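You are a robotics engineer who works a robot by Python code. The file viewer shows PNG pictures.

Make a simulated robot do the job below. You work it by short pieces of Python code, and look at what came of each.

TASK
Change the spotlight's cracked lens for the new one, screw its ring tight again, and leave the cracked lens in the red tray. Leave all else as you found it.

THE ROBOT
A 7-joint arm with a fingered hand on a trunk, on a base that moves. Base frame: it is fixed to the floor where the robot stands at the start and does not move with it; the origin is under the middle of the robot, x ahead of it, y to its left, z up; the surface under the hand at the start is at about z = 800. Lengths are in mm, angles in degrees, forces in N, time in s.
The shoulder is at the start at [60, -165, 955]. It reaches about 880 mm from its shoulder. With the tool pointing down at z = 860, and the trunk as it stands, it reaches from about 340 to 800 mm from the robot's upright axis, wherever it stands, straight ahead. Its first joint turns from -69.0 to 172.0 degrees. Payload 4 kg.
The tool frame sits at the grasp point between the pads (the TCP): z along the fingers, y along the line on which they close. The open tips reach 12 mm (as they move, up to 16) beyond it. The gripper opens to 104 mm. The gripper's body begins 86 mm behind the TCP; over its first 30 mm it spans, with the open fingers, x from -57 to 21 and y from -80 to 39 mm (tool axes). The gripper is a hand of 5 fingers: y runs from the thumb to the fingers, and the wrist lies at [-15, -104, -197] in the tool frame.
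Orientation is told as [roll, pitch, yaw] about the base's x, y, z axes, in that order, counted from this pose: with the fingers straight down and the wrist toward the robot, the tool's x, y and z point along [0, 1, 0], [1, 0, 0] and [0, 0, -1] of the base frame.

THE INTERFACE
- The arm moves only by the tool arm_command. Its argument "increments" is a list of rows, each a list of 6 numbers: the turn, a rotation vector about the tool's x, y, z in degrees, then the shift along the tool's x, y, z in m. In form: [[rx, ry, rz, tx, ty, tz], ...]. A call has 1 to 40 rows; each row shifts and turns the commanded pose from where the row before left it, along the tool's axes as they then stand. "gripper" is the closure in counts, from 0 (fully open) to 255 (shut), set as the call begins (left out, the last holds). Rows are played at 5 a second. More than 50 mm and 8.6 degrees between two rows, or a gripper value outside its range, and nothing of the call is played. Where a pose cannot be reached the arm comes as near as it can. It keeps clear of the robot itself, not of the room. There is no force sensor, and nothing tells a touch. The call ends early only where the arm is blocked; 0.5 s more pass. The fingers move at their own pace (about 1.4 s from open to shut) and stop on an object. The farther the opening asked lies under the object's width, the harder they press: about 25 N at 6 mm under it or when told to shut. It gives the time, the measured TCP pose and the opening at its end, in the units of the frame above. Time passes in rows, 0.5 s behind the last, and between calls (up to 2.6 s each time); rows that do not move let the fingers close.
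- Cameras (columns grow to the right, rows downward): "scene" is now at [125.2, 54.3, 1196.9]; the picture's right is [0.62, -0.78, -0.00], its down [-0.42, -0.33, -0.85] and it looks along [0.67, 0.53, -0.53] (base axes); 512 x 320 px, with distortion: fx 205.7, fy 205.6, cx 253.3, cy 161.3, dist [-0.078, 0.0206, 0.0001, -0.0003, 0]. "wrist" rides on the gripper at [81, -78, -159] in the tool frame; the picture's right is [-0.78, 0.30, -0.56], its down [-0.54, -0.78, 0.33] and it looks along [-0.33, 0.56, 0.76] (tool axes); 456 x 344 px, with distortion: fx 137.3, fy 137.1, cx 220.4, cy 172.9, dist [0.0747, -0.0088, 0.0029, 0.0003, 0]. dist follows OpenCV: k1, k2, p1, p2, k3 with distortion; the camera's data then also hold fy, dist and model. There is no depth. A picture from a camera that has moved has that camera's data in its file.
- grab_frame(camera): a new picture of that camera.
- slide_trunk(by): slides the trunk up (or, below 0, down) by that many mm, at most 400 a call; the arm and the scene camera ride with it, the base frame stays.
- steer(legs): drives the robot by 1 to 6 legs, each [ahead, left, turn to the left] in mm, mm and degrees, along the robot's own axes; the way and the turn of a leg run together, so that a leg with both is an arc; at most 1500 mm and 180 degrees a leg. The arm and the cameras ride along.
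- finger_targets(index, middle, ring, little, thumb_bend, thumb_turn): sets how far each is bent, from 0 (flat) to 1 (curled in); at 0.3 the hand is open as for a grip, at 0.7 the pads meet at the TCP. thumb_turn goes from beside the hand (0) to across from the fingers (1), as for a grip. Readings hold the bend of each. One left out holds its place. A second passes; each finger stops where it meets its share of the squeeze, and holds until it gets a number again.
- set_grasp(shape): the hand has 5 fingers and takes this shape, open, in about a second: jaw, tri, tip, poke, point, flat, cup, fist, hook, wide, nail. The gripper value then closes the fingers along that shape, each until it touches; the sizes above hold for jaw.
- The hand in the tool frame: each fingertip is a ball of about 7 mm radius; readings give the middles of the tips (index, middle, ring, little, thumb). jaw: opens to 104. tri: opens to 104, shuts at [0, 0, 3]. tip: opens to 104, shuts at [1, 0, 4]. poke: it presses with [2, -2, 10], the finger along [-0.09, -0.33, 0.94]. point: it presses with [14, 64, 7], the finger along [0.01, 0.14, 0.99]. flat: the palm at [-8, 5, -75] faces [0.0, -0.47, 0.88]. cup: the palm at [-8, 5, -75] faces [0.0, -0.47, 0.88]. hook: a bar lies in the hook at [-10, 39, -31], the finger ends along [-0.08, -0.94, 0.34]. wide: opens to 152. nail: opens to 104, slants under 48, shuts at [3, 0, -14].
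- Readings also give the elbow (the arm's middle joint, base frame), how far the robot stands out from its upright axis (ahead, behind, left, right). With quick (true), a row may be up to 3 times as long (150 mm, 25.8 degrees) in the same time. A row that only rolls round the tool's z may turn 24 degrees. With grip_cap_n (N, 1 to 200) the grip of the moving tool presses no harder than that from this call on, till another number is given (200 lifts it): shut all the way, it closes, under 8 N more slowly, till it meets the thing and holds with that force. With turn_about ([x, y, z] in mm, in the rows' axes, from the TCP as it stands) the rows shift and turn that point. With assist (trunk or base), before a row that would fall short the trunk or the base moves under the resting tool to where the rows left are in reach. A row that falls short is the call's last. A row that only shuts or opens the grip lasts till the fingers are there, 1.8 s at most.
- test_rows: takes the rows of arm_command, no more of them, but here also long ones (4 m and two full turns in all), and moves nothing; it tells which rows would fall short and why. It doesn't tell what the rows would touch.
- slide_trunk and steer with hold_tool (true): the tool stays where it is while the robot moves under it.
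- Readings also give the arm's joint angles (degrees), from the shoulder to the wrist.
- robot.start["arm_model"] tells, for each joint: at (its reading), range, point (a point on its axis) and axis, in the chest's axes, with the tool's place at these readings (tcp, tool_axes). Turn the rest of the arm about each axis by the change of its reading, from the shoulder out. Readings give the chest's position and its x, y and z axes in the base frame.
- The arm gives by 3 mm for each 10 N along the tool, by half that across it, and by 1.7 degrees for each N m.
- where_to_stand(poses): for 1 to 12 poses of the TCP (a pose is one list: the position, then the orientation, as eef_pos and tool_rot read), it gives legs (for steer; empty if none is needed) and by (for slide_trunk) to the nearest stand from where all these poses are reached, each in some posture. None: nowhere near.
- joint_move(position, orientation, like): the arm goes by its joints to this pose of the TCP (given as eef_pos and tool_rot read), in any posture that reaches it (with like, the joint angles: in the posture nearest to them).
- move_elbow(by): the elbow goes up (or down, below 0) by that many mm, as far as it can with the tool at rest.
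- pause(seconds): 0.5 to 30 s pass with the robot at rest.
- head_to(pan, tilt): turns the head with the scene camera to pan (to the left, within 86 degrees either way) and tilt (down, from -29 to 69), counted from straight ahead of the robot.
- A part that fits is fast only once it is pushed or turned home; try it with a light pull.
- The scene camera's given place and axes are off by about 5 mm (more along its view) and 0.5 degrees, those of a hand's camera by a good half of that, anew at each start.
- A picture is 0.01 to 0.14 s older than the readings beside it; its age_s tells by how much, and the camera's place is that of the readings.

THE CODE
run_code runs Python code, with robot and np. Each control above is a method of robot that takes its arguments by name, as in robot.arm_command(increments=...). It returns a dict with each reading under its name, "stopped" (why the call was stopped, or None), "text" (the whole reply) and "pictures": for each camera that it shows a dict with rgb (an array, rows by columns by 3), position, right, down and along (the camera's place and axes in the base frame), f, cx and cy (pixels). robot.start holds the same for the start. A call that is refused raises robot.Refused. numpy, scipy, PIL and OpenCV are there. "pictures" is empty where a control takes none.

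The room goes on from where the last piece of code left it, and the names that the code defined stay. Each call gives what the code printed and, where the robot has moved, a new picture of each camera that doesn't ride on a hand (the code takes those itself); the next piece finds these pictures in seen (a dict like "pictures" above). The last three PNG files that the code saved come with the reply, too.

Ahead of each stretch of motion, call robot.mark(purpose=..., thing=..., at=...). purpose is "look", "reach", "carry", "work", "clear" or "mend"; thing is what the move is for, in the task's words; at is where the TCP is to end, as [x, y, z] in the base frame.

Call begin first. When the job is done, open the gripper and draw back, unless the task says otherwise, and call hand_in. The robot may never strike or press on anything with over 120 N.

Request:
begin()

```text
The code runs in /workdir/runs/start0.
clock: 0.0
eef_pos: [451.4, -167.0, 1129.0]
tool_rot: [0.1, 0.1, 0.0]
finger_gap: 103.8
shape: jaw
bend: [0.3, 0.3, 0.3, 0.3, 0.3, 0.97]
fingertips: [[6.2, 58.4, 3.1], [-10.4, 59.1, 4.4], [-28.4, 59.3, 0.1], [-43.5, 56.8, -19.0], [-0.2, -58.9, 2.5]]
joint angles: [122.5, 44.4, -61.8, 96.5, -90.6, 115.3, -128.9]
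elbow: [271.0, -389.5, 1097.9]
trunk travel left (down, up): [-450.0, 460.0]
robot x, y, heading: [-0.5, -1.3, 0.0]
stands out: [528.0, 240.0, 240.0, 472.0]
chest position: [2.6, -3.3, 955.0]
chest axes: [[1.0, 0.0, -0.0021], [0.0, 1.0, 0.0027], [0.0021, -0.0027, 1.0]]
head pan, tilt: [38.4, 31.8]
at 0 s; pictures: scene
```

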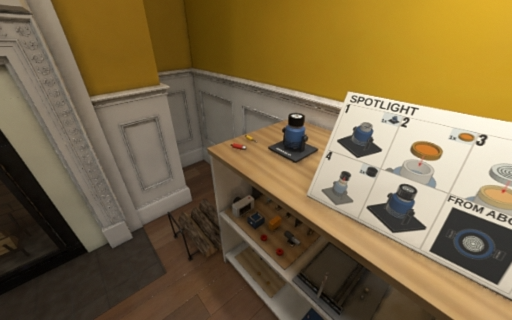

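```python
from PIL import Image
import cv2, json
print({k:v for k,v in robot.start.items() if k not in('pictures','text')})
print(robot.start['pictures'].keys())
p=robot.start['pictures']['scene']
print({k:v for k,v in p.items() if k!='rgb'})
def up(a,name,s=3,box=None):
    if box is not None:
        a=a[box[1]:box[3],box[0]:box[2]]
    Image.fromarray(a).resize((int(a.shape[1]*s),int(a.shape[0]*s)),Image.LANCZOS).save(name)
up(p['rgb'],'a.png',3)
r=robot.grab_frame(camera='wrist')
print(r['text'])
w=r['pictures']['wrist']
print({k:v for k,v in w.items() if k!='rgb'})
up(w['rgb'],'b.png',3)
```

```text
{'stopped': None, 'clock': 0.0, 'eef_pos': [451.4, -167.0, 1129.0], 'tool_rot': [0.1, 0.1, 0.0], 'finger_gap': 103.8, 'shape': 'jaw', 'bend': [0.3, 0.3, 0.3, 0.3, 0.3, 0.97], 'fingertips': [[6.2, 58.4, 3.1], [-10.4, 59.1, 4.4], [-28.4, 59.3, 0.1], [-43.5, 56.8, -19.0], [-0.2, -58.9, 2.5]], 'joint angles': [122.5, 44.4, -61.8, 96.5, -90.6, 115.3, -128.9], 'elbow': [271.0, -389.5, 1097.9], 'trunk travel left (down, up)': [-450.0, 460.0], 'robot x, y, heading': [-0.5, -1.3, 0.0], 'stands out': [528.0, 240.0, 240.0, 472.0], 'chest position': [2.6, -3.3, 955.0], 'chest axes': [[1.0, 0.0, -0.0021], [0.0, 1.0, 0.0027], [0.0021, -0.0027, 1.0]], 'head pan, tilt': [38.4, 31.8], 'arm_model': {'at': [122.54, 44.44, -61.76, 96.51, -90.56, 115.31, -128.93], 'range': [[-66.0, 170.0], [-23.0, 147.0], [-147.0, 147.0], [2.0, 144.0], [-164.0, 164.0], [-115.0, 115.0], [-172.0, 172.0]], 'point': [[58.0, -92.5, 0.3], [58.0, -162.5, 0.5], [119.3, -233.8, 39.9], [267.6, -387.6, 146.7], [300.1, -327.7, 225.7], [342.3, -174.1, 373.9], [375.5, -174.3, 330.1]], 'axis': [[0.0, -1.0, 0.0027], [0.5396, -0.0022, -0.8419], [0.6011, -0.6992, 0.3871], [-0.7543, -0.3363, 0.5638], [0.1941, 0.7061, 0.6809],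 [-0.6197, 0.6264, -0.4729], [0.6044, -0.0034, -0.7967]], 'slides': [False, False, False, False, False, False, False], 'tcp': [447.4, -159.9, 177.0], 'tool_axes': [[0.0, 1.0, -0.0043], [1.0, 0.0, 0.0032], [0.0032, -0.0043, -1.0]]}}
dict_keys(['scene', 'wrist'])
{'position': array([ 125.2,   54.3, 1196.9]), 'right': array([ 0.6205, -0.7842, -0.0034]), 'down': array([-0.4154, -0.325 , -0.8496]), 'along': array([ 0.6651,  0.5286, -0.5274]), 'f': 205.7, 'cx': 253.3, 'cy': 161.3, 'fy': 205.6, 'dist': array([-0.078 ,  0.0206,  0.0001, -0.0003,  0.    ]), 'model': 'radial', 'age_s': 0.031}
taken
{'position': array([ 373.2,  -84.3, 1288.7]), 'right': array([ 0.2956, -0.7775,  0.555 ]), 'down': array([-0.7778, -0.5332, -0.3327]), 'along': array([ 0.5547, -0.3333, -0.7624]), 'f': 137.3, 'cx': 220.4, 'cy': 172.9, 'fy': 137.1, 'dist': array([ 0.0747, -0.0088,  0.0029,  0.0003,  0.    ]), 'model': 'radial', 'age_s': 0.026}
at 0 s; pictures: a.png, b.png
```

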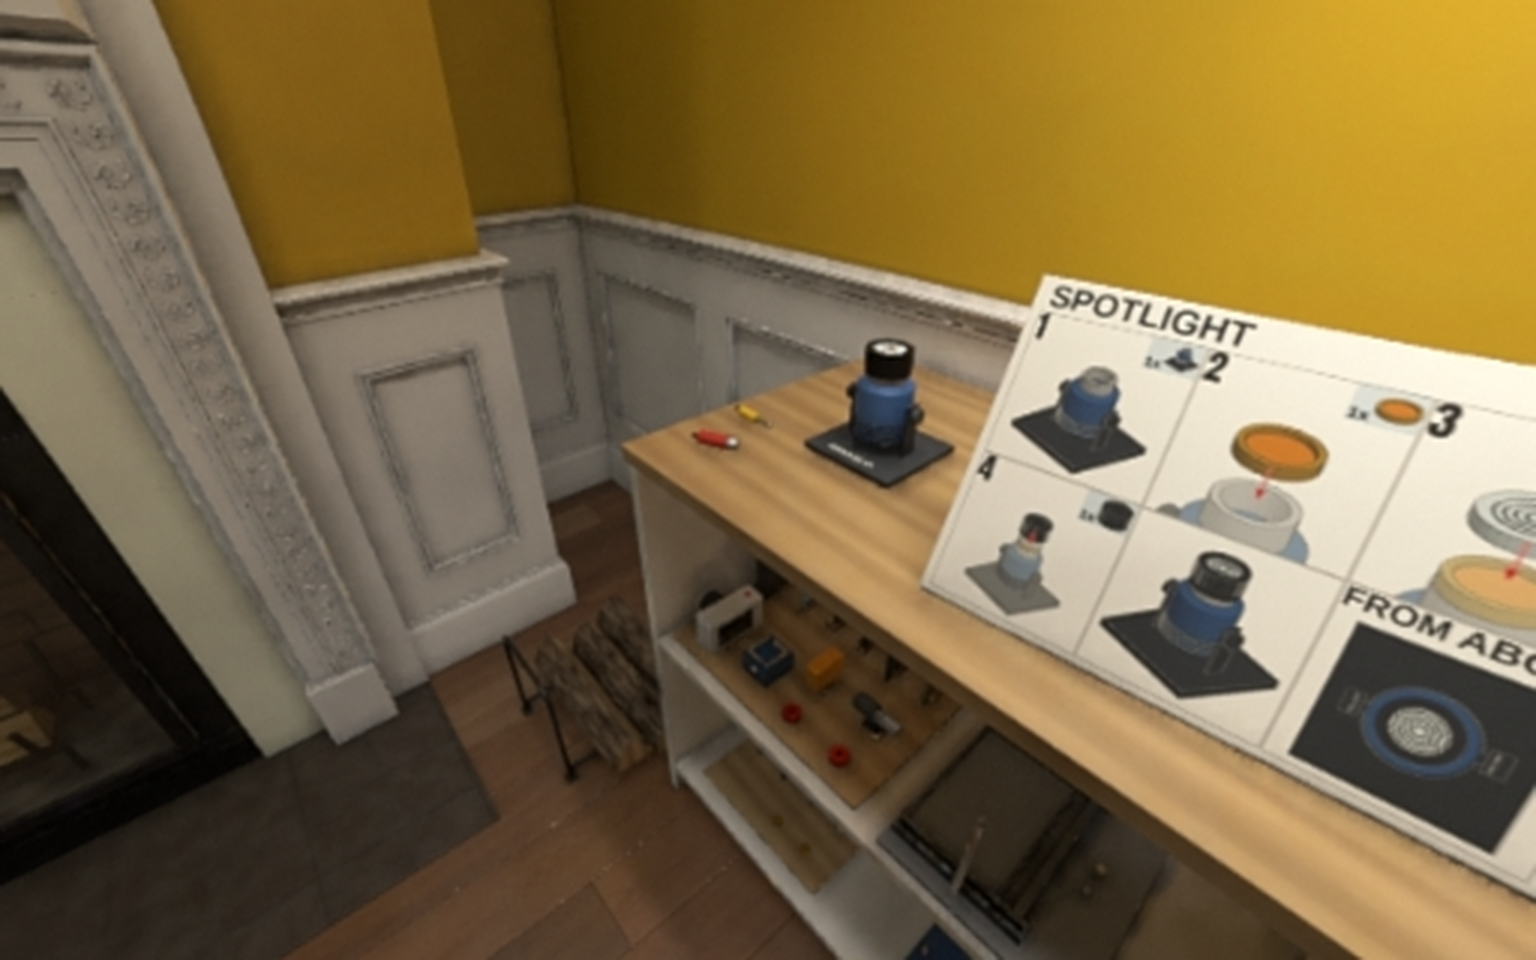

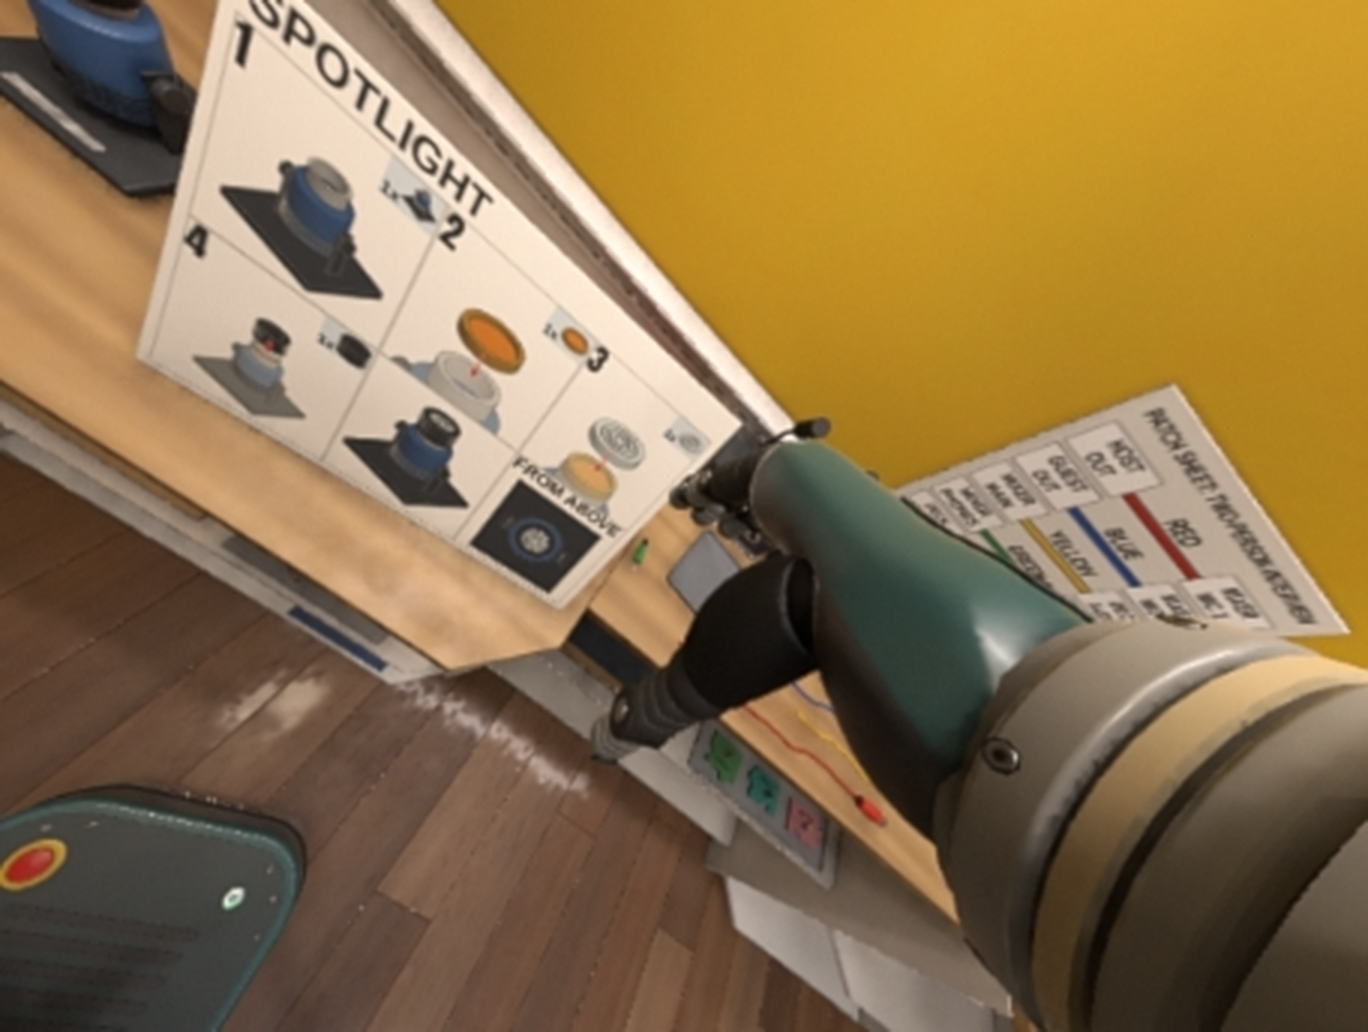

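```python
robot.mark(purpose="look", thing="red tray and new lens", at=[451,-167,1129])
r=robot.head_to(pan=-10,tilt=30)
print(r['text'])
p1=robot.grab_frame(camera='scene')['pictures']['scene']
up(p1['rgb'],'a.png',3)
```

```text
clock: 1.6
eef_pos: [451.2, -167.3, 1129.0]
tool_rot: [0.1, 0.1, 0.0]
finger_gap: 103.8
shape: jaw
bend: [0.3, 0.3, 0.3, 0.3, 0.3, 0.97]
fingertips: [[6.2, 58.4, 3.1], [-10.4, 59.1, 4.4], [-28.4, 59.3, 0.1], [-43.5, 56.8, -19.0], [-0.2, -58.9, 2.5]]
joint angles: [122.5, 44.5, -61.7, 96.5, -90.5, 115.3, -128.9]
elbow: [271.6, -394.4, 1100.0]
trunk travel left (down, up): [-450.0, 460.0]
robot x, y, heading: [-0.5, -1.3, 0.0]
stands out: [528.0, 240.0, 240.0, 473.0]
chest position: [2.6, -3.4, 955.0]
chest axes: [[1.0, 0.0, -0.0021], [0.0, 1.0, 0.0027], [0.0021, -0.0027, 1.0]]
head pan, tilt: [-10.0, 30.0]
at 2 s; pictures: scene, a.png
```

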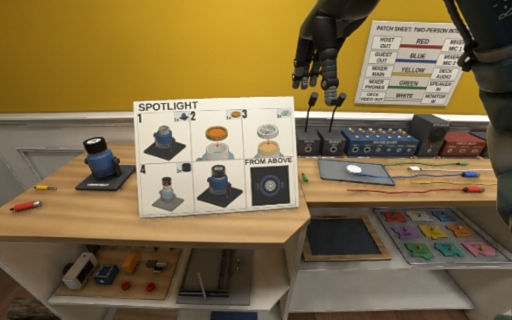

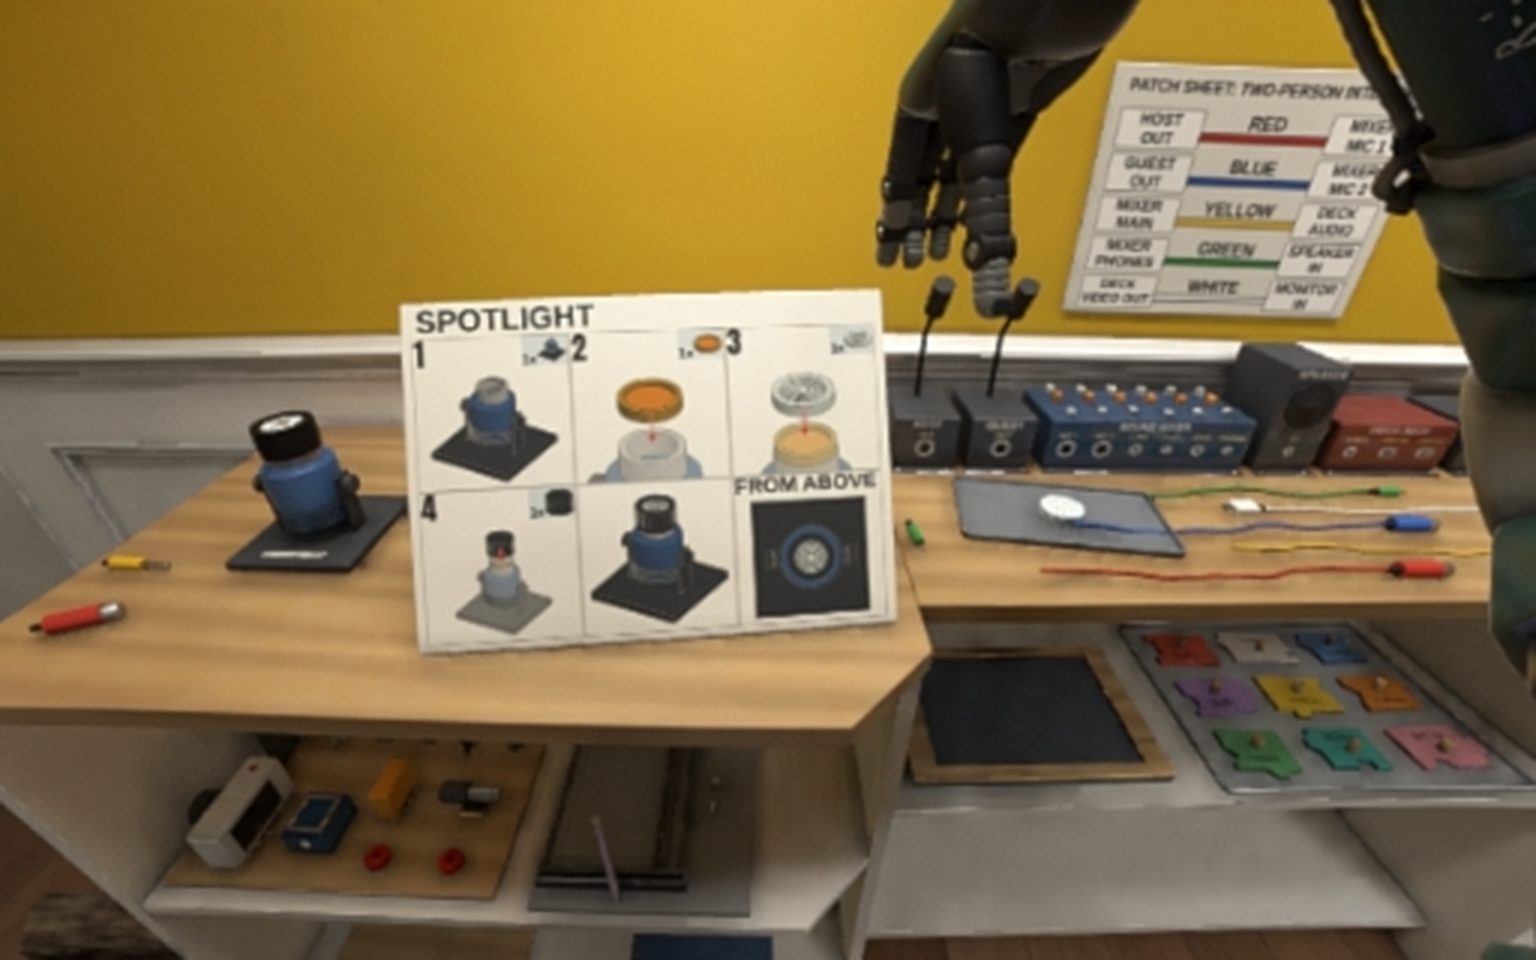

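```python
up(p1['rgb'],'b.png',6,(125,90,305,225))
r=robot.head_to(pan=-65,tilt=30)
p2=robot.grab_frame(camera='scene')['pictures']['scene']
up(p2['rgb'],'a.png',3)
```

```text
at 3 s; pictures: scene, b.png, a.png
```

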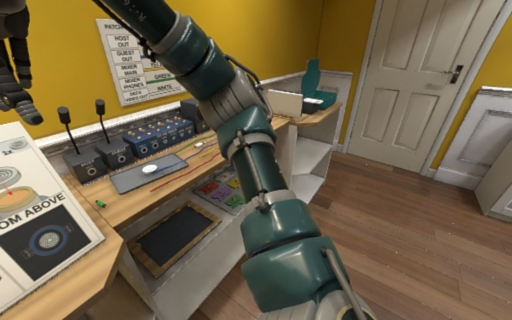

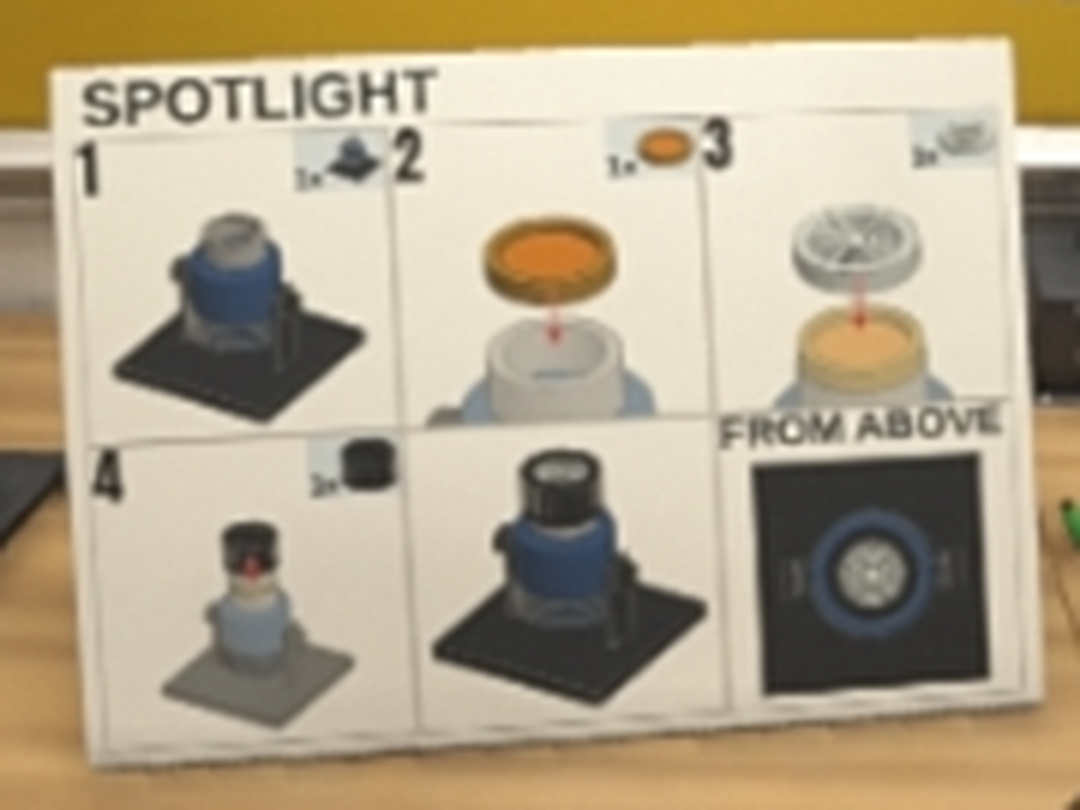

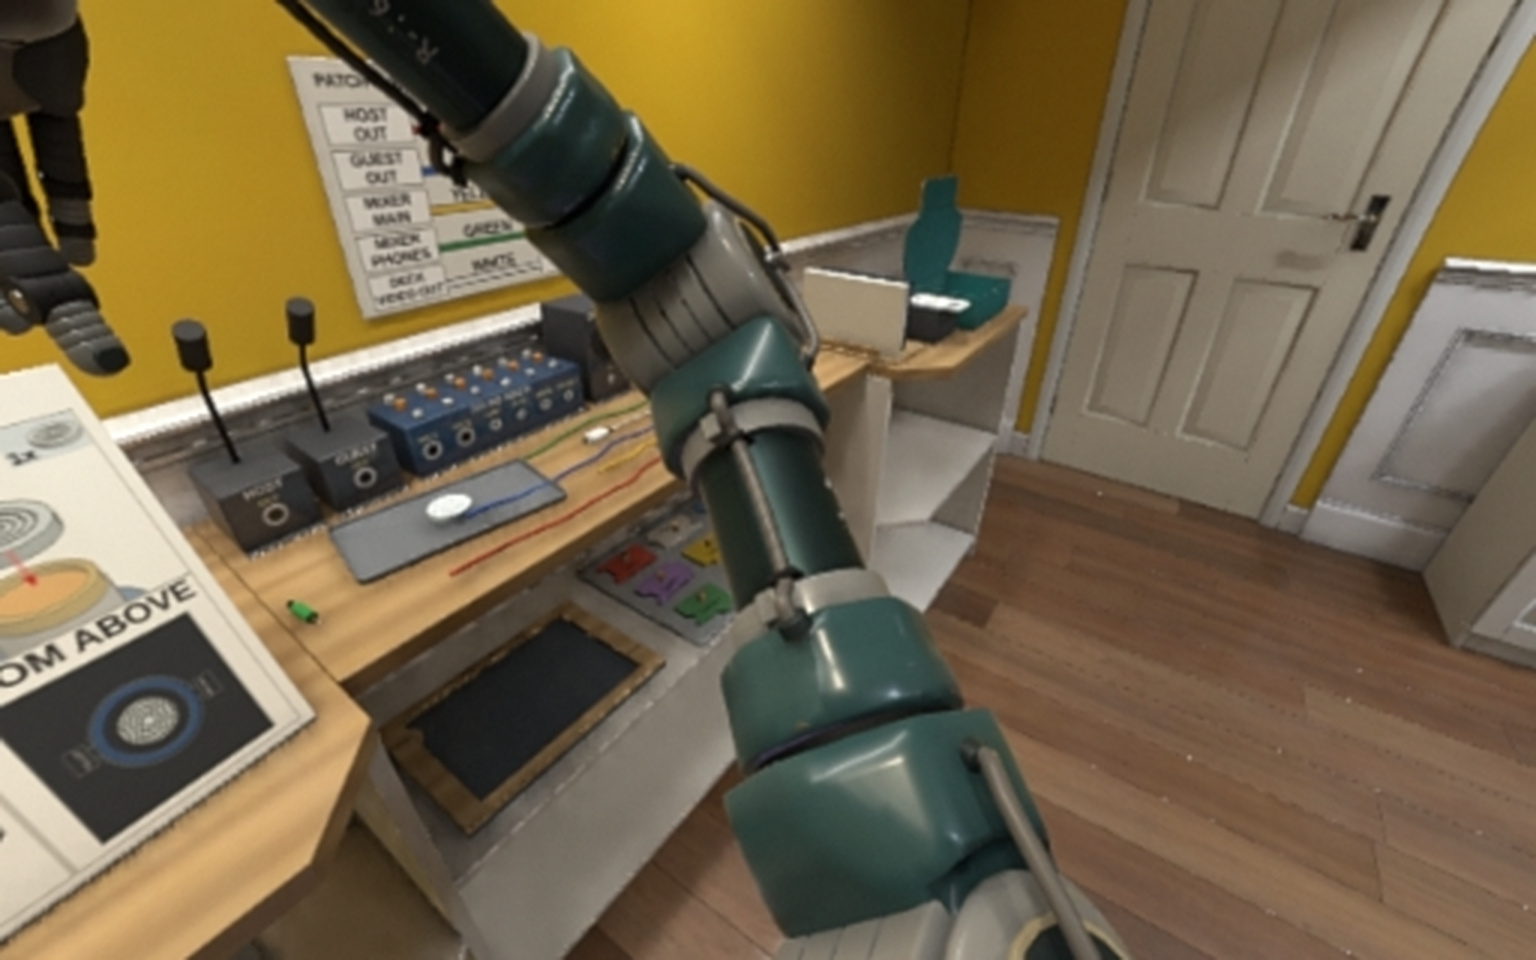

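```python
p0=robot.start['pictures']['scene']; w0=w
def Kof(p): return np.array([[p['f'],0,p['cx']],[0,p.get('fy',p['f']),p['cy']],[0,0,1.]])
def Rof(p): return np.array([p['right'],p['down'],p['along']])
def ray(p,u,v):
    x=cv2.undistortPointsIter(np.array([[[u,v]]],float),Kof(p),np.array(p['dist'],float),None,None,(cv2.TERM_CRITERIA_COUNT|cv2.TERM_CRITERIA_EPS,100,1e-9))[0,0]
    d=Rof(p).T@np.array([x[0],x[1],1]); return d/np.linalg.norm(d)
def onz(p,u,v,z):
    d=ray(p,u,v); o=np.array(p['position']); return o+d*(z-o[2])/d[2]
def proj(p,X):
    X=np.atleast_2d(np.array(X,float)); c=(X-np.array(p['position']))@Rof(p).T
    uv,_=cv2.projectPoints(c,np.zeros(3),np.zeros(3),Kof(p),np.array(p['dist'],float)); return uv[:,0]
def tri(obs):
    A=np.zeros((3,3));b=np.zeros(3)
    for p,u,v in obs:
        d=ray(p,u,v);M=np.eye(3)-np.outer(d,d);A+=M;b+=M@np.array(p['position'])
    X=np.linalg.solve(A,b)
    return X,[np.round(proj(p,X)[0]-[u,v],2) for p,u,v in obs]
def U(x,y,s=3,box=(0,0)): return ((x+.5)/s-.5+box[0],(y+.5)/s-.5+box[1])
np.set_printoptions(precision=1,suppress=True)
for p in (p0,p1,p2): print(p['position'])
print('board BL',tri([(p0,*U(922,588)),(p1,*U(422,653)),(w0,*U(137,355))]))
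print('board TL',tri([(p0,*U(1043,275)),(p1,*U(401,304))]))
print('board BR',tri([(p2,*U(315,718)),(p1,*U(897,622)),(w0,*U(560,607))]))
print('board TR',tri([(p2,*U(55,365)),(p1,*U(880,289)),(w0,*U(742,421))]))
print('table corner',tri([(p1,*U(853,730)),(w0,*U(447,669)),(p2,*U(312,865))]))
print('base corner',tri([(p0,*U(886,483)),(p1,*U(350,568)),(w0,*U(127,192))]))
for n,p,uv in [('tblL',p0,(625,447)),('tblBackL',p0,(870,358)),('lens',p1,(1062,508)),('matFL',p1,(962,537)),('matFR',p1,(1184,555)),('matBL',p1,(954,478)),('matBR',p1,(1147,492)),('shelf2 front',p1,(920,607)),('shelf2 front',p1,(1480,603)),('base1',p0,(806,443)),('base2',p0,(886,485)),('base3',p0,(953,450)),('redplug',p0,(715,440)),('yelplug',p0,(750,415)),('tblfront',p1,(0,708)),('tblfront',p1,(853,730))]:
    print(n,onz(p,*U(*uv),800))
```

```text
[ 125.2   54.3 1196.9]
[ 144.7  -19.5 1199.6]
[  92.   -88.1 1199.5]
board BL (array([557.2, 202.8, 816.6]), [array([ 1.4, -0. ]), array([-0.5,  1.5]), array([-1. , -1.3])])
board TL (array([ 760.2,  212.5, 1064.5]), [array([ 0.1, -0.6]), array([0.1, 0.6])])
board BR (array([ 528.5, -211.3,  817.6]), [array([-2. ,  1.4]), array([0.6, 0.3]), array([0.9, 0.3])])
board TR (array([ 668. , -219.1, 1077.3]), [array([-3.1,  0.8]), array([0.5, 0.6]), array([1.3, 0.4])])
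table corner (array([ 427.3, -140. ,  813.2]), [array([0.9, 0.5]), array([1.5, 0.4]), array([-3.3,  2.5])])
base corner (array([682.3, 306.8, 825.5]), [array([1.9, 1.2]), array([-0.8,  1.1]), array([-2.9, -3.6])])
tblL [588.5 658.6 800. ]
tblBackL [1096.   568.6  800. ]
lens [ 700.7 -492.4  800. ]
matFL [ 665.9 -341.6  800. ]
matFR [ 586.7 -572.4  800. ]
matBL [ 794.6 -392.3  800. ]
matBR [ 715.2 -627.7  800. ]
shelf2 front [ 563.4 -248.4  800. ]
shelf2 front [ 455.3 -819.5  800. ]
base1 [749.2 471.  800. ]
base2 [719.7 331.6 800. ]
base3 [855.8 303.2 800. ]
redplug [679.  575.2 800. ]
yelplug [771.  587.9 800. ]
tblfront [569.5 551.4 800. ]
tblfront [ 438.7 -142.5  800. ]
at 3 s; pictures: none, as the robot has not moved
```

```python
r=robot.head_to(pan=85,tilt=32)
p3=robot.grab_frame(camera='scene')['pictures']['scene']
up(p3['rgb'],'a.png',3)
up(p2['rgb'],'b.png',8,(240,40,380,140))
up(p1['rgb'],'c.png',7,(290,100,512,220))
```

```text
at 6 s; pictures: scene, a.png, b.png, c.png
```

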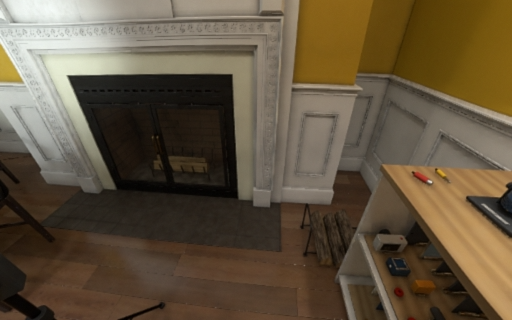

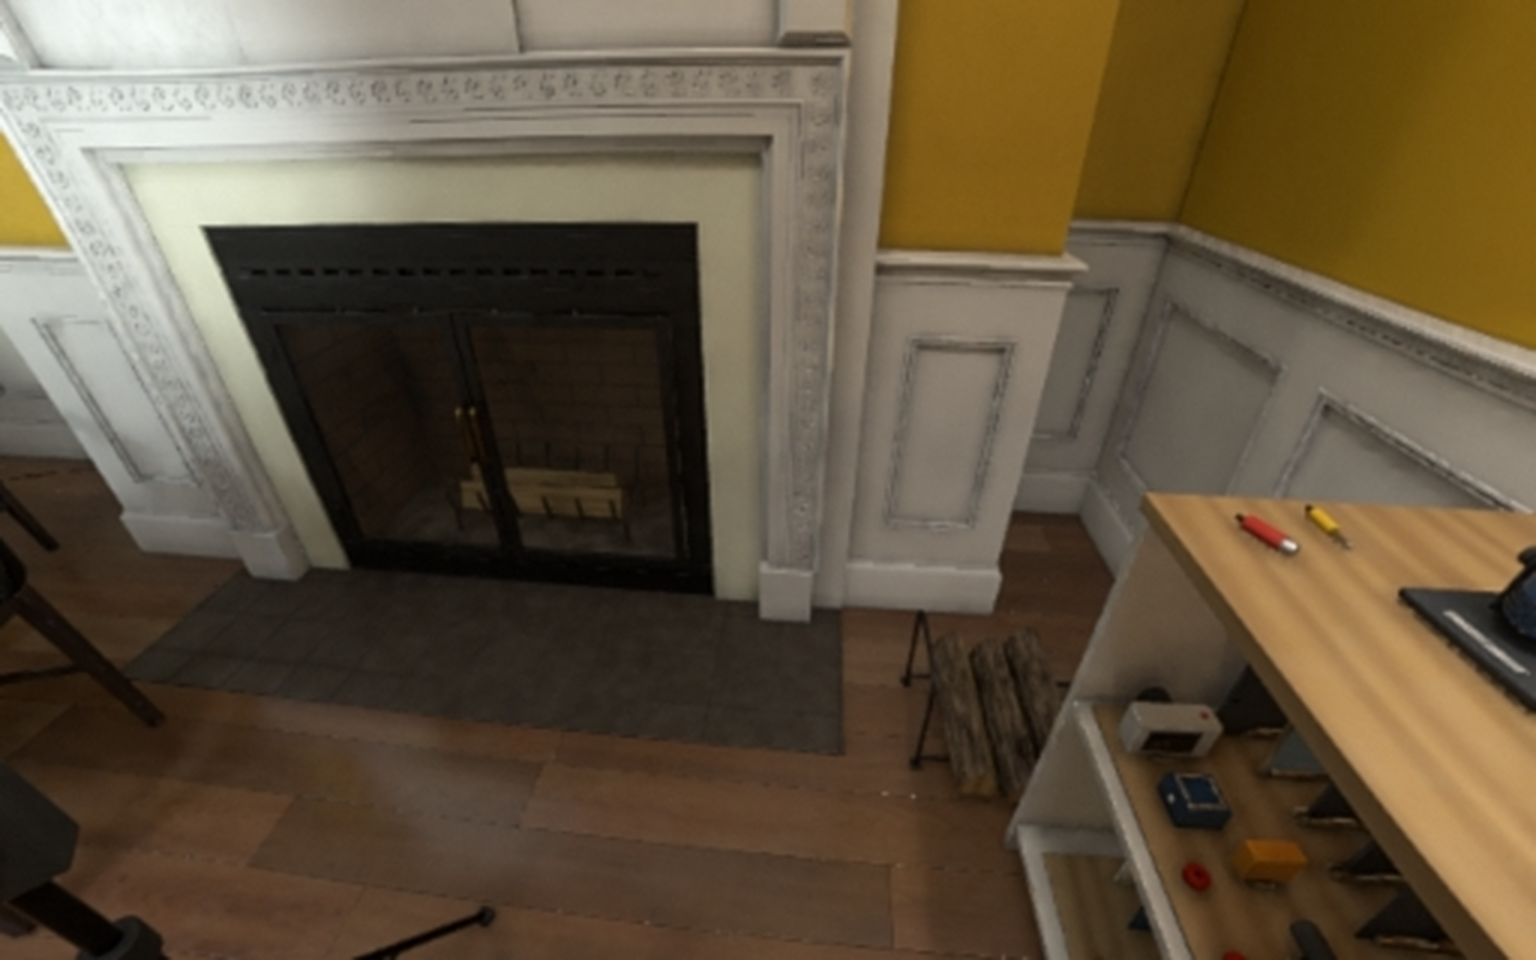

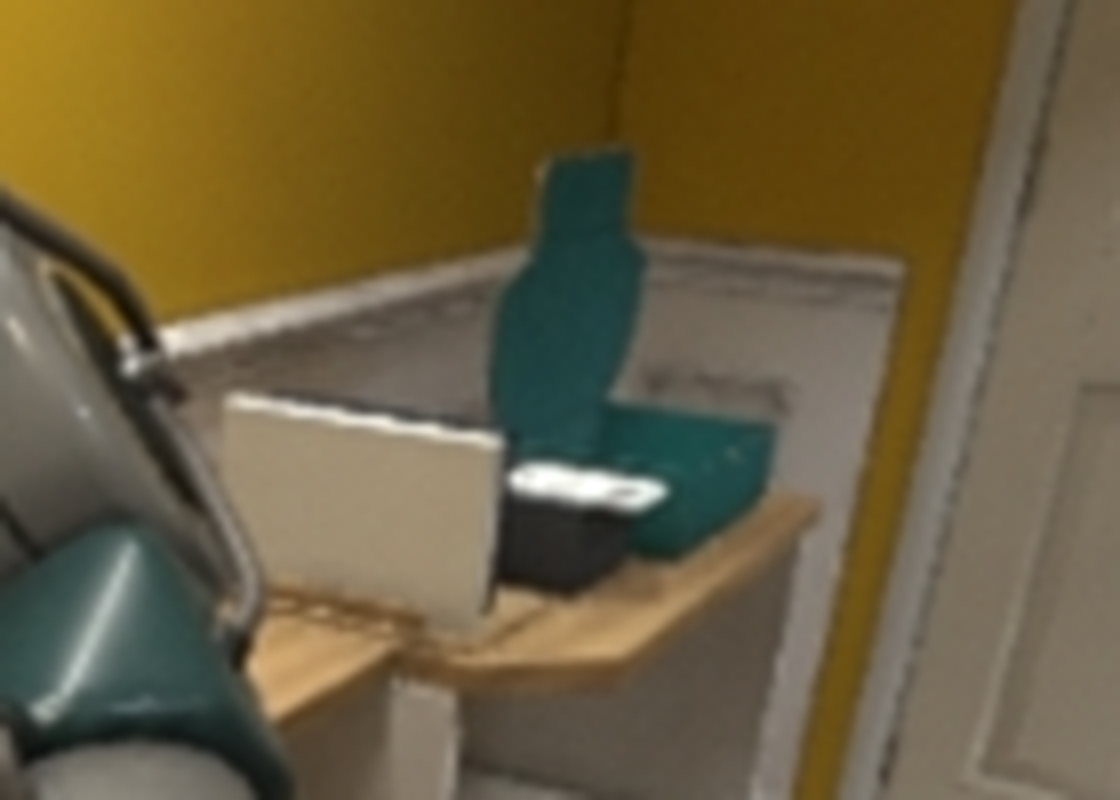

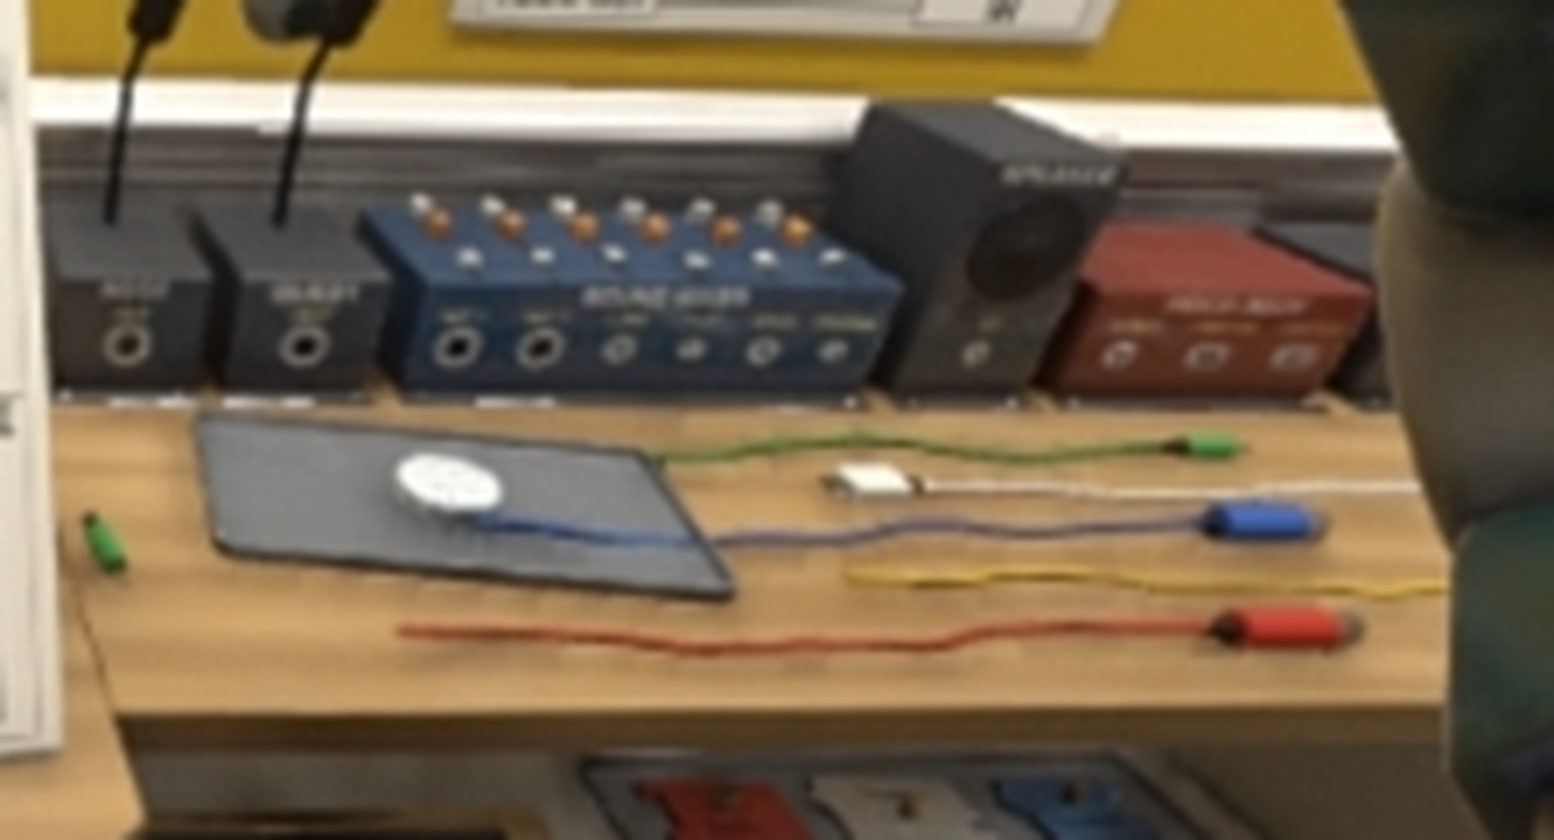

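```python
for n,uv in [('leg',(487,917)),('leg2',(360,958)),('chair',(152,722)),('hearthR',(843,753)),('hearthL',(125,678)),('logstand',(915,765)),('shelf foot',(1008,845))]:
    print(n,onz(p3,*U(*uv),0))
print('tbl corner',tri([(p0,*U(625,447)),(p3,*U(1146,494))]))
print('redplug',tri([(p0,*U(735,443)),(p3,*U(1291,547)),(p1,*U(115,610))]))
print('base corner L',tri([(p0,*U(806,442)),(p3,*U(1400,590)),(p1,*U(227,565))]))
print('ring top',tri([(p0,*U(889,348)),(p1,*U(281,423))]))
print('lens',tri([(p1,*U(1062,506)),(p2,*U(449,506))]))
print('matFL',tri([(p1,*U(962,537)),(p2,*U(358,582)),]))
print('matBL',tri([(p1,*U(954,478)),(p2,*U(329,531)),(w0,*U(709,530))]))
up(p0['rgb'],'a.png',12,(260,105,330,170))
up(p1['rgb'],'b.png',12,(70,130,140,195))
```

```text
leg [-382.4  607.     0. ]
leg2 [-582.3  554.2    0. ]
chair [-1303.9  1073.6     0. ]
hearthR [306.9 884.1   0. ]
hearthL [-1477.8  1217.1     0. ]
logstand [455.2 839.3   0. ]
shelf foot [585.1 650.4   0. ]
tbl corner (array([635. , 719.2, 759.2]), [array([0. , 0.2]), array([ 0.1, -0.2])])
redplug (array([703.5, 560.2, 788.3]), [array([-0. ,  0.3]), array([ 0.5, -0.8]), array([0.3, 0.5])])
base corner L (array([769.1, 484.6, 786.3]), [array([-0.1,  0.5]), array([ 0.9, -1.4]), array([0.5, 0.8])])
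ring top (array([828. , 400.4, 930.3]), [array([ 0. , -0.3]), array([0.1, 0.3])])
lens (array([ 714. , -502.9,  795.2]), [array([ 0.1, -0.4]), array([0.1, 0.4])])
matFL (array([ 686.9, -355.3,  788.3]), [array([ 0.4, -1. ]), array([0.2, 1.2])])
matBL (array([ 744.5, -368.8,  829.1]), [array([1.2, 0.3]), array([-1.7,  1. ]), array([ 0.4, -0.1])])
at 6 s; pictures: a.png, b.png
```

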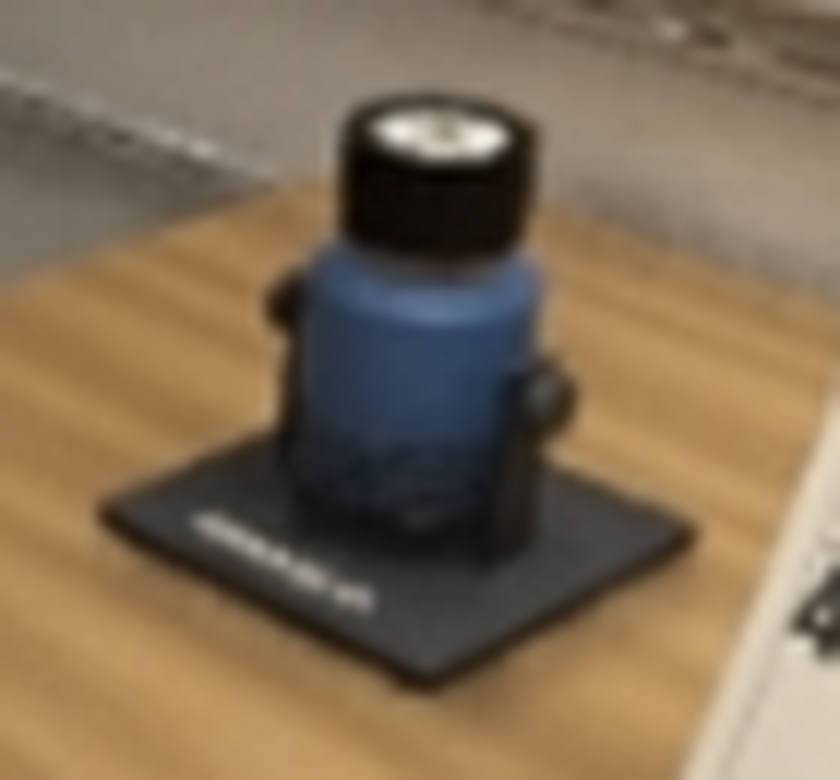

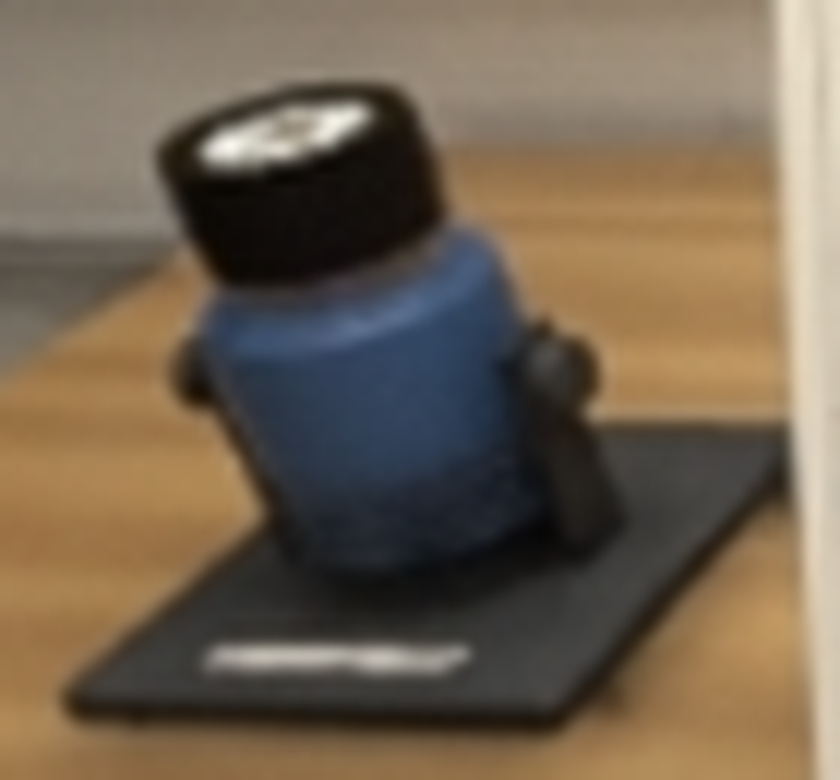

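```python
from scipy.spatial.transform import Rotation as Rot
from scipy.optimize import least_squares
am=robot.start['arm_model']
Q0=np.array(am['at']);RNG=np.array(am['range']);PT=np.array(am['point']);AX=np.array(am['axis']);AX/=np.linalg.norm(AX,axis=1)[:,None]
T0=np.array(am['tcp']);TA=Rot.from_matrix(np.array(am['tool_axes']).T).as_matrix()
def rotm(a,ang):
    K=np.array([[0,-a[2],a[1]],[a[2],0,-a[0]],[-a[1],a[0],0]]);return np.eye(3)+np.sin(ang)*K+(1-np.cos(ang))*K@K
def fk(q,full=False):
    R=np.eye(3);t=np.zeros(3);pts=[];axs=[]
    for i in range(7):
        pts.append(R@PT[i]+t);axs.append(R@AX[i])
        Ri=rotm(AX[i],np.radians(q[i]-Q0[i]));ti=PT[i]-Ri@PT[i]
        t=R@ti+t;R=R@Ri
    if full: return R@T0+t,R@TA,np.array(pts),np.array(axs)
    return R@T0+t,R@TA
RD=np.array([[0,1,0],[1,0,0],[0,0,-1.]]).T
def Rtool(rpy): return Rot.from_euler('xyz',rpy,degrees=True).as_matrix()@RD
def rpyof(R): return Rot.from_matrix(R@RD.T).as_euler('xyz',degrees=True)
def ik(p,R,q0,it=60,lim=3):
    q=np.array(q0,float)
    for k in range(it):
        pp,RR,pts,axs=fk(q,True)
        e=np.r_[(p-pp)/300,Rot.from_matrix(R@RR.T).as_rotvec()]
        if np.linalg.norm(e)<1e-3: return q,True
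        J=np.vstack([np.cross(axs,pp-pts).T/300,axs.T])
        free=np.ones(7,bool)
        for _ in range(3):
            Jf=J*free
            dq=np.degrees(Jf.T@np.linalg.solve(Jf@Jf.T+1e-3*np.eye(6),e))
            bad=((q>=RNG[:,1]-lim-1e-6)&(dq>0))|((q<=RNG[:,0]+lim+1e-6)&(dq<0))
            if not bad.any():break
            free&=~bad
        m=np.abs(dq).max()
        if m>15:dq*=15/m
        q=np.clip(q+dq,RNG[:,0]+lim,RNG[:,1]-lim)
    return q,False
print(fk(Q0,True)[2])
for dz in (-20,-120,-220,-320,-420):
  for dx,dy in ((500,-165),(560,-165),(620,-165),(560,0),(500,50),(560,-300)):
    p=np.array([dx,dy,dz]);
    q=Q0.copy()
    for s in np.linspace(0,1,8): q,ok=ik(T0*(1-s)+p*s,Rtool([0,0,0]),q)
    res=[]
    for sg in(-1,1):
        qq=q.copy();y=0
        while ok and abs(y)<270:
            q2,o=ik(p,Rtool([0,0,y+sg*10]),qq,25)
            if not o or np.abs(q2-qq).max()>35:break
            y+=sg*10;qq=q2
        res.append(y)
    print(dz,dx,dy,ok,res,q.round())
```

```text
[[  58.   -92.5    0.3]
 [  58.  -162.5    0.5]
 [ 119.3 -233.8   39.9]
 [ 267.6 -387.6  146.7]
 [ 300.1 -327.7  225.7]
 [ 342.3 -174.1  373.9]
 [ 375.5 -174.3  330.1]]
-20 500 -165 True [-130, 30] [ 106.   58.  -75.  117. -102.   92. -123.]
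-20 560 -165 True [-120, 30] [ 104.   52.  -77.  105. -105.   88. -129.]
-20 620 -165 True [-110, 20] [ 103.   45.  -78.   91. -107.   85. -135.]
-20 560 0 True [-100, 40] [ 107.   28.  -81.   99. -107.   92. -111.]
-20 500 50 True [-110, 60] [ 110.   23.  -81.  106. -104.   96.  -99.]
-20 560 -300 True [-120, 10] [ 102.   66.  -75.   99. -101.   84. -148.]
-120 500 -165 True [-270, 30] [  95.   62.  -81.  124. -113.   82. -117.]
-120 560 -165 True [-270, 30] [  94.   56.  -82.  111. -114.   79. -123.]
-120 620 -165 True [-130, 30] [  94.   49.  -82.   98. -114.   76. -130.]
-120 560 0 True [-130, 50] [  98.   31.  -86.  106. -117.   86. -105.]
-120 500 50 True [-270, 60] [ 101.   24.  -88.  113. -115.   91.  -92.]
-120 560 -300 True [-150, 10] [  92.   71.  -80.  105. -107.   71. -144.]
-220 500 -165 True [-270, 40] [  84.   63.  -88.  125. -128.   73. -112.]
-220 560 -165 True [-270, 30] [  85.   57.  -88.  113. -126.   70. -118.]
-220 620 -165 True [-150, 30] [  85.   50.  -87.   99. -123.   66. -124.]
-220 560 0 True [-270, 50] [  88.   31.  -92.  107. -128.   80. -100.]
-220 500 50 True [-270, 60] [  90.   24.  -95.  114. -128.   86.  -87.]
-220 560 -300 True [-270, 20] [  83.   72.  -85.  107. -116.   59. -138.]
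-320 500 -165 True [-270, 40] [  74.   60.  -94.  121. -143.   64. -105.]
-320 560 -165 True [-270, 30] [  75.   55.  -93.  109. -138.   61. -112.]
-320 620 -165 True [-150, 30] [  76.   48.  -91.   95. -133.   57. -119.]
-320 560 0 True [-270, 50] [  79.   30.  -97.  103. -140.   73.  -95.]
-320 500 50 True [-270, 60] [  80.   23. -101.  110. -142.   81.  -84.]
-320 560 -300 True [-270, 20] [  73.   69.  -91.  103. -127.   47. -131.]
-420 500 -165 True [-270, 40] [  63.   55.  -99.  111. -157.   56.  -98.]
-420 560 -165 True [-270, 40] [  65.   50.  -96.  100. -150.   52. -105.]
-420 620 -165 True [-120, 30] [  67.   43.  -95.   86. -142.   48. -114.]
-420 560 0 True [-140, 50] [  69.   27. -101.   94. -150.   65.  -92.]
-420 500 50 True [-270, 60] [  70.   21. -106.  101. -153.   74.  -82.]
-420 560 -300 True [-180, 20] [  64.   63.  -95.   94. -139.   36. -122.]
at 6 s; pictures: none, as the robot has not moved
```

```python
robot.mark(purpose="reach", thing="spotlight's ring", at=[451,-167,1349])
r=robot.slide_trunk(by=220)
print(r['text'])
def G(c): return robot.grab_frame(camera=c)['pictures'][c]
w1=G('wrist');p4=G('scene')
up(w1['rgb'],'a.png',3); up(p4['rgb'],'b.png',3)
```

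```text
clock: 9.1
eef_pos: [452.4, -165.4, 1348.2]
tool_rot: [0.1, 0.1, 0.0]
finger_gap: 103.8
shape: jaw
bend: [0.3, 0.3, 0.3, 0.3, 0.3, 0.97]
fingertips: [[6.2, 58.4, 3.1], [-10.4, 59.1, 4.4], [-28.4, 59.3, 0.1], [-43.5, 56.8, -19.0], [-0.2, -58.9, 2.5]]
joint angles: [122.7, 44.2, -61.8, 96.2, -90.5, 115.4, -128.9]
elbow: [268.1, -390.2, 1317.8]
trunk travel left (down, up): [-670.0, 240.0]
robot x, y, heading: [-0.5, -1.3, 0.0]
stands out: [529.0, 240.0, 240.0, 472.0]
chest position: [2.5, -3.1, 1172.0]
chest axes: [[1.0, 0.0, -0.0021], [0.0, 1.0, 0.0026], [0.0021, -0.0026, 1.0]]
head pan, tilt: [85.0, 32.1]
at 9 s; pictures: scene, a.png, b.png
```

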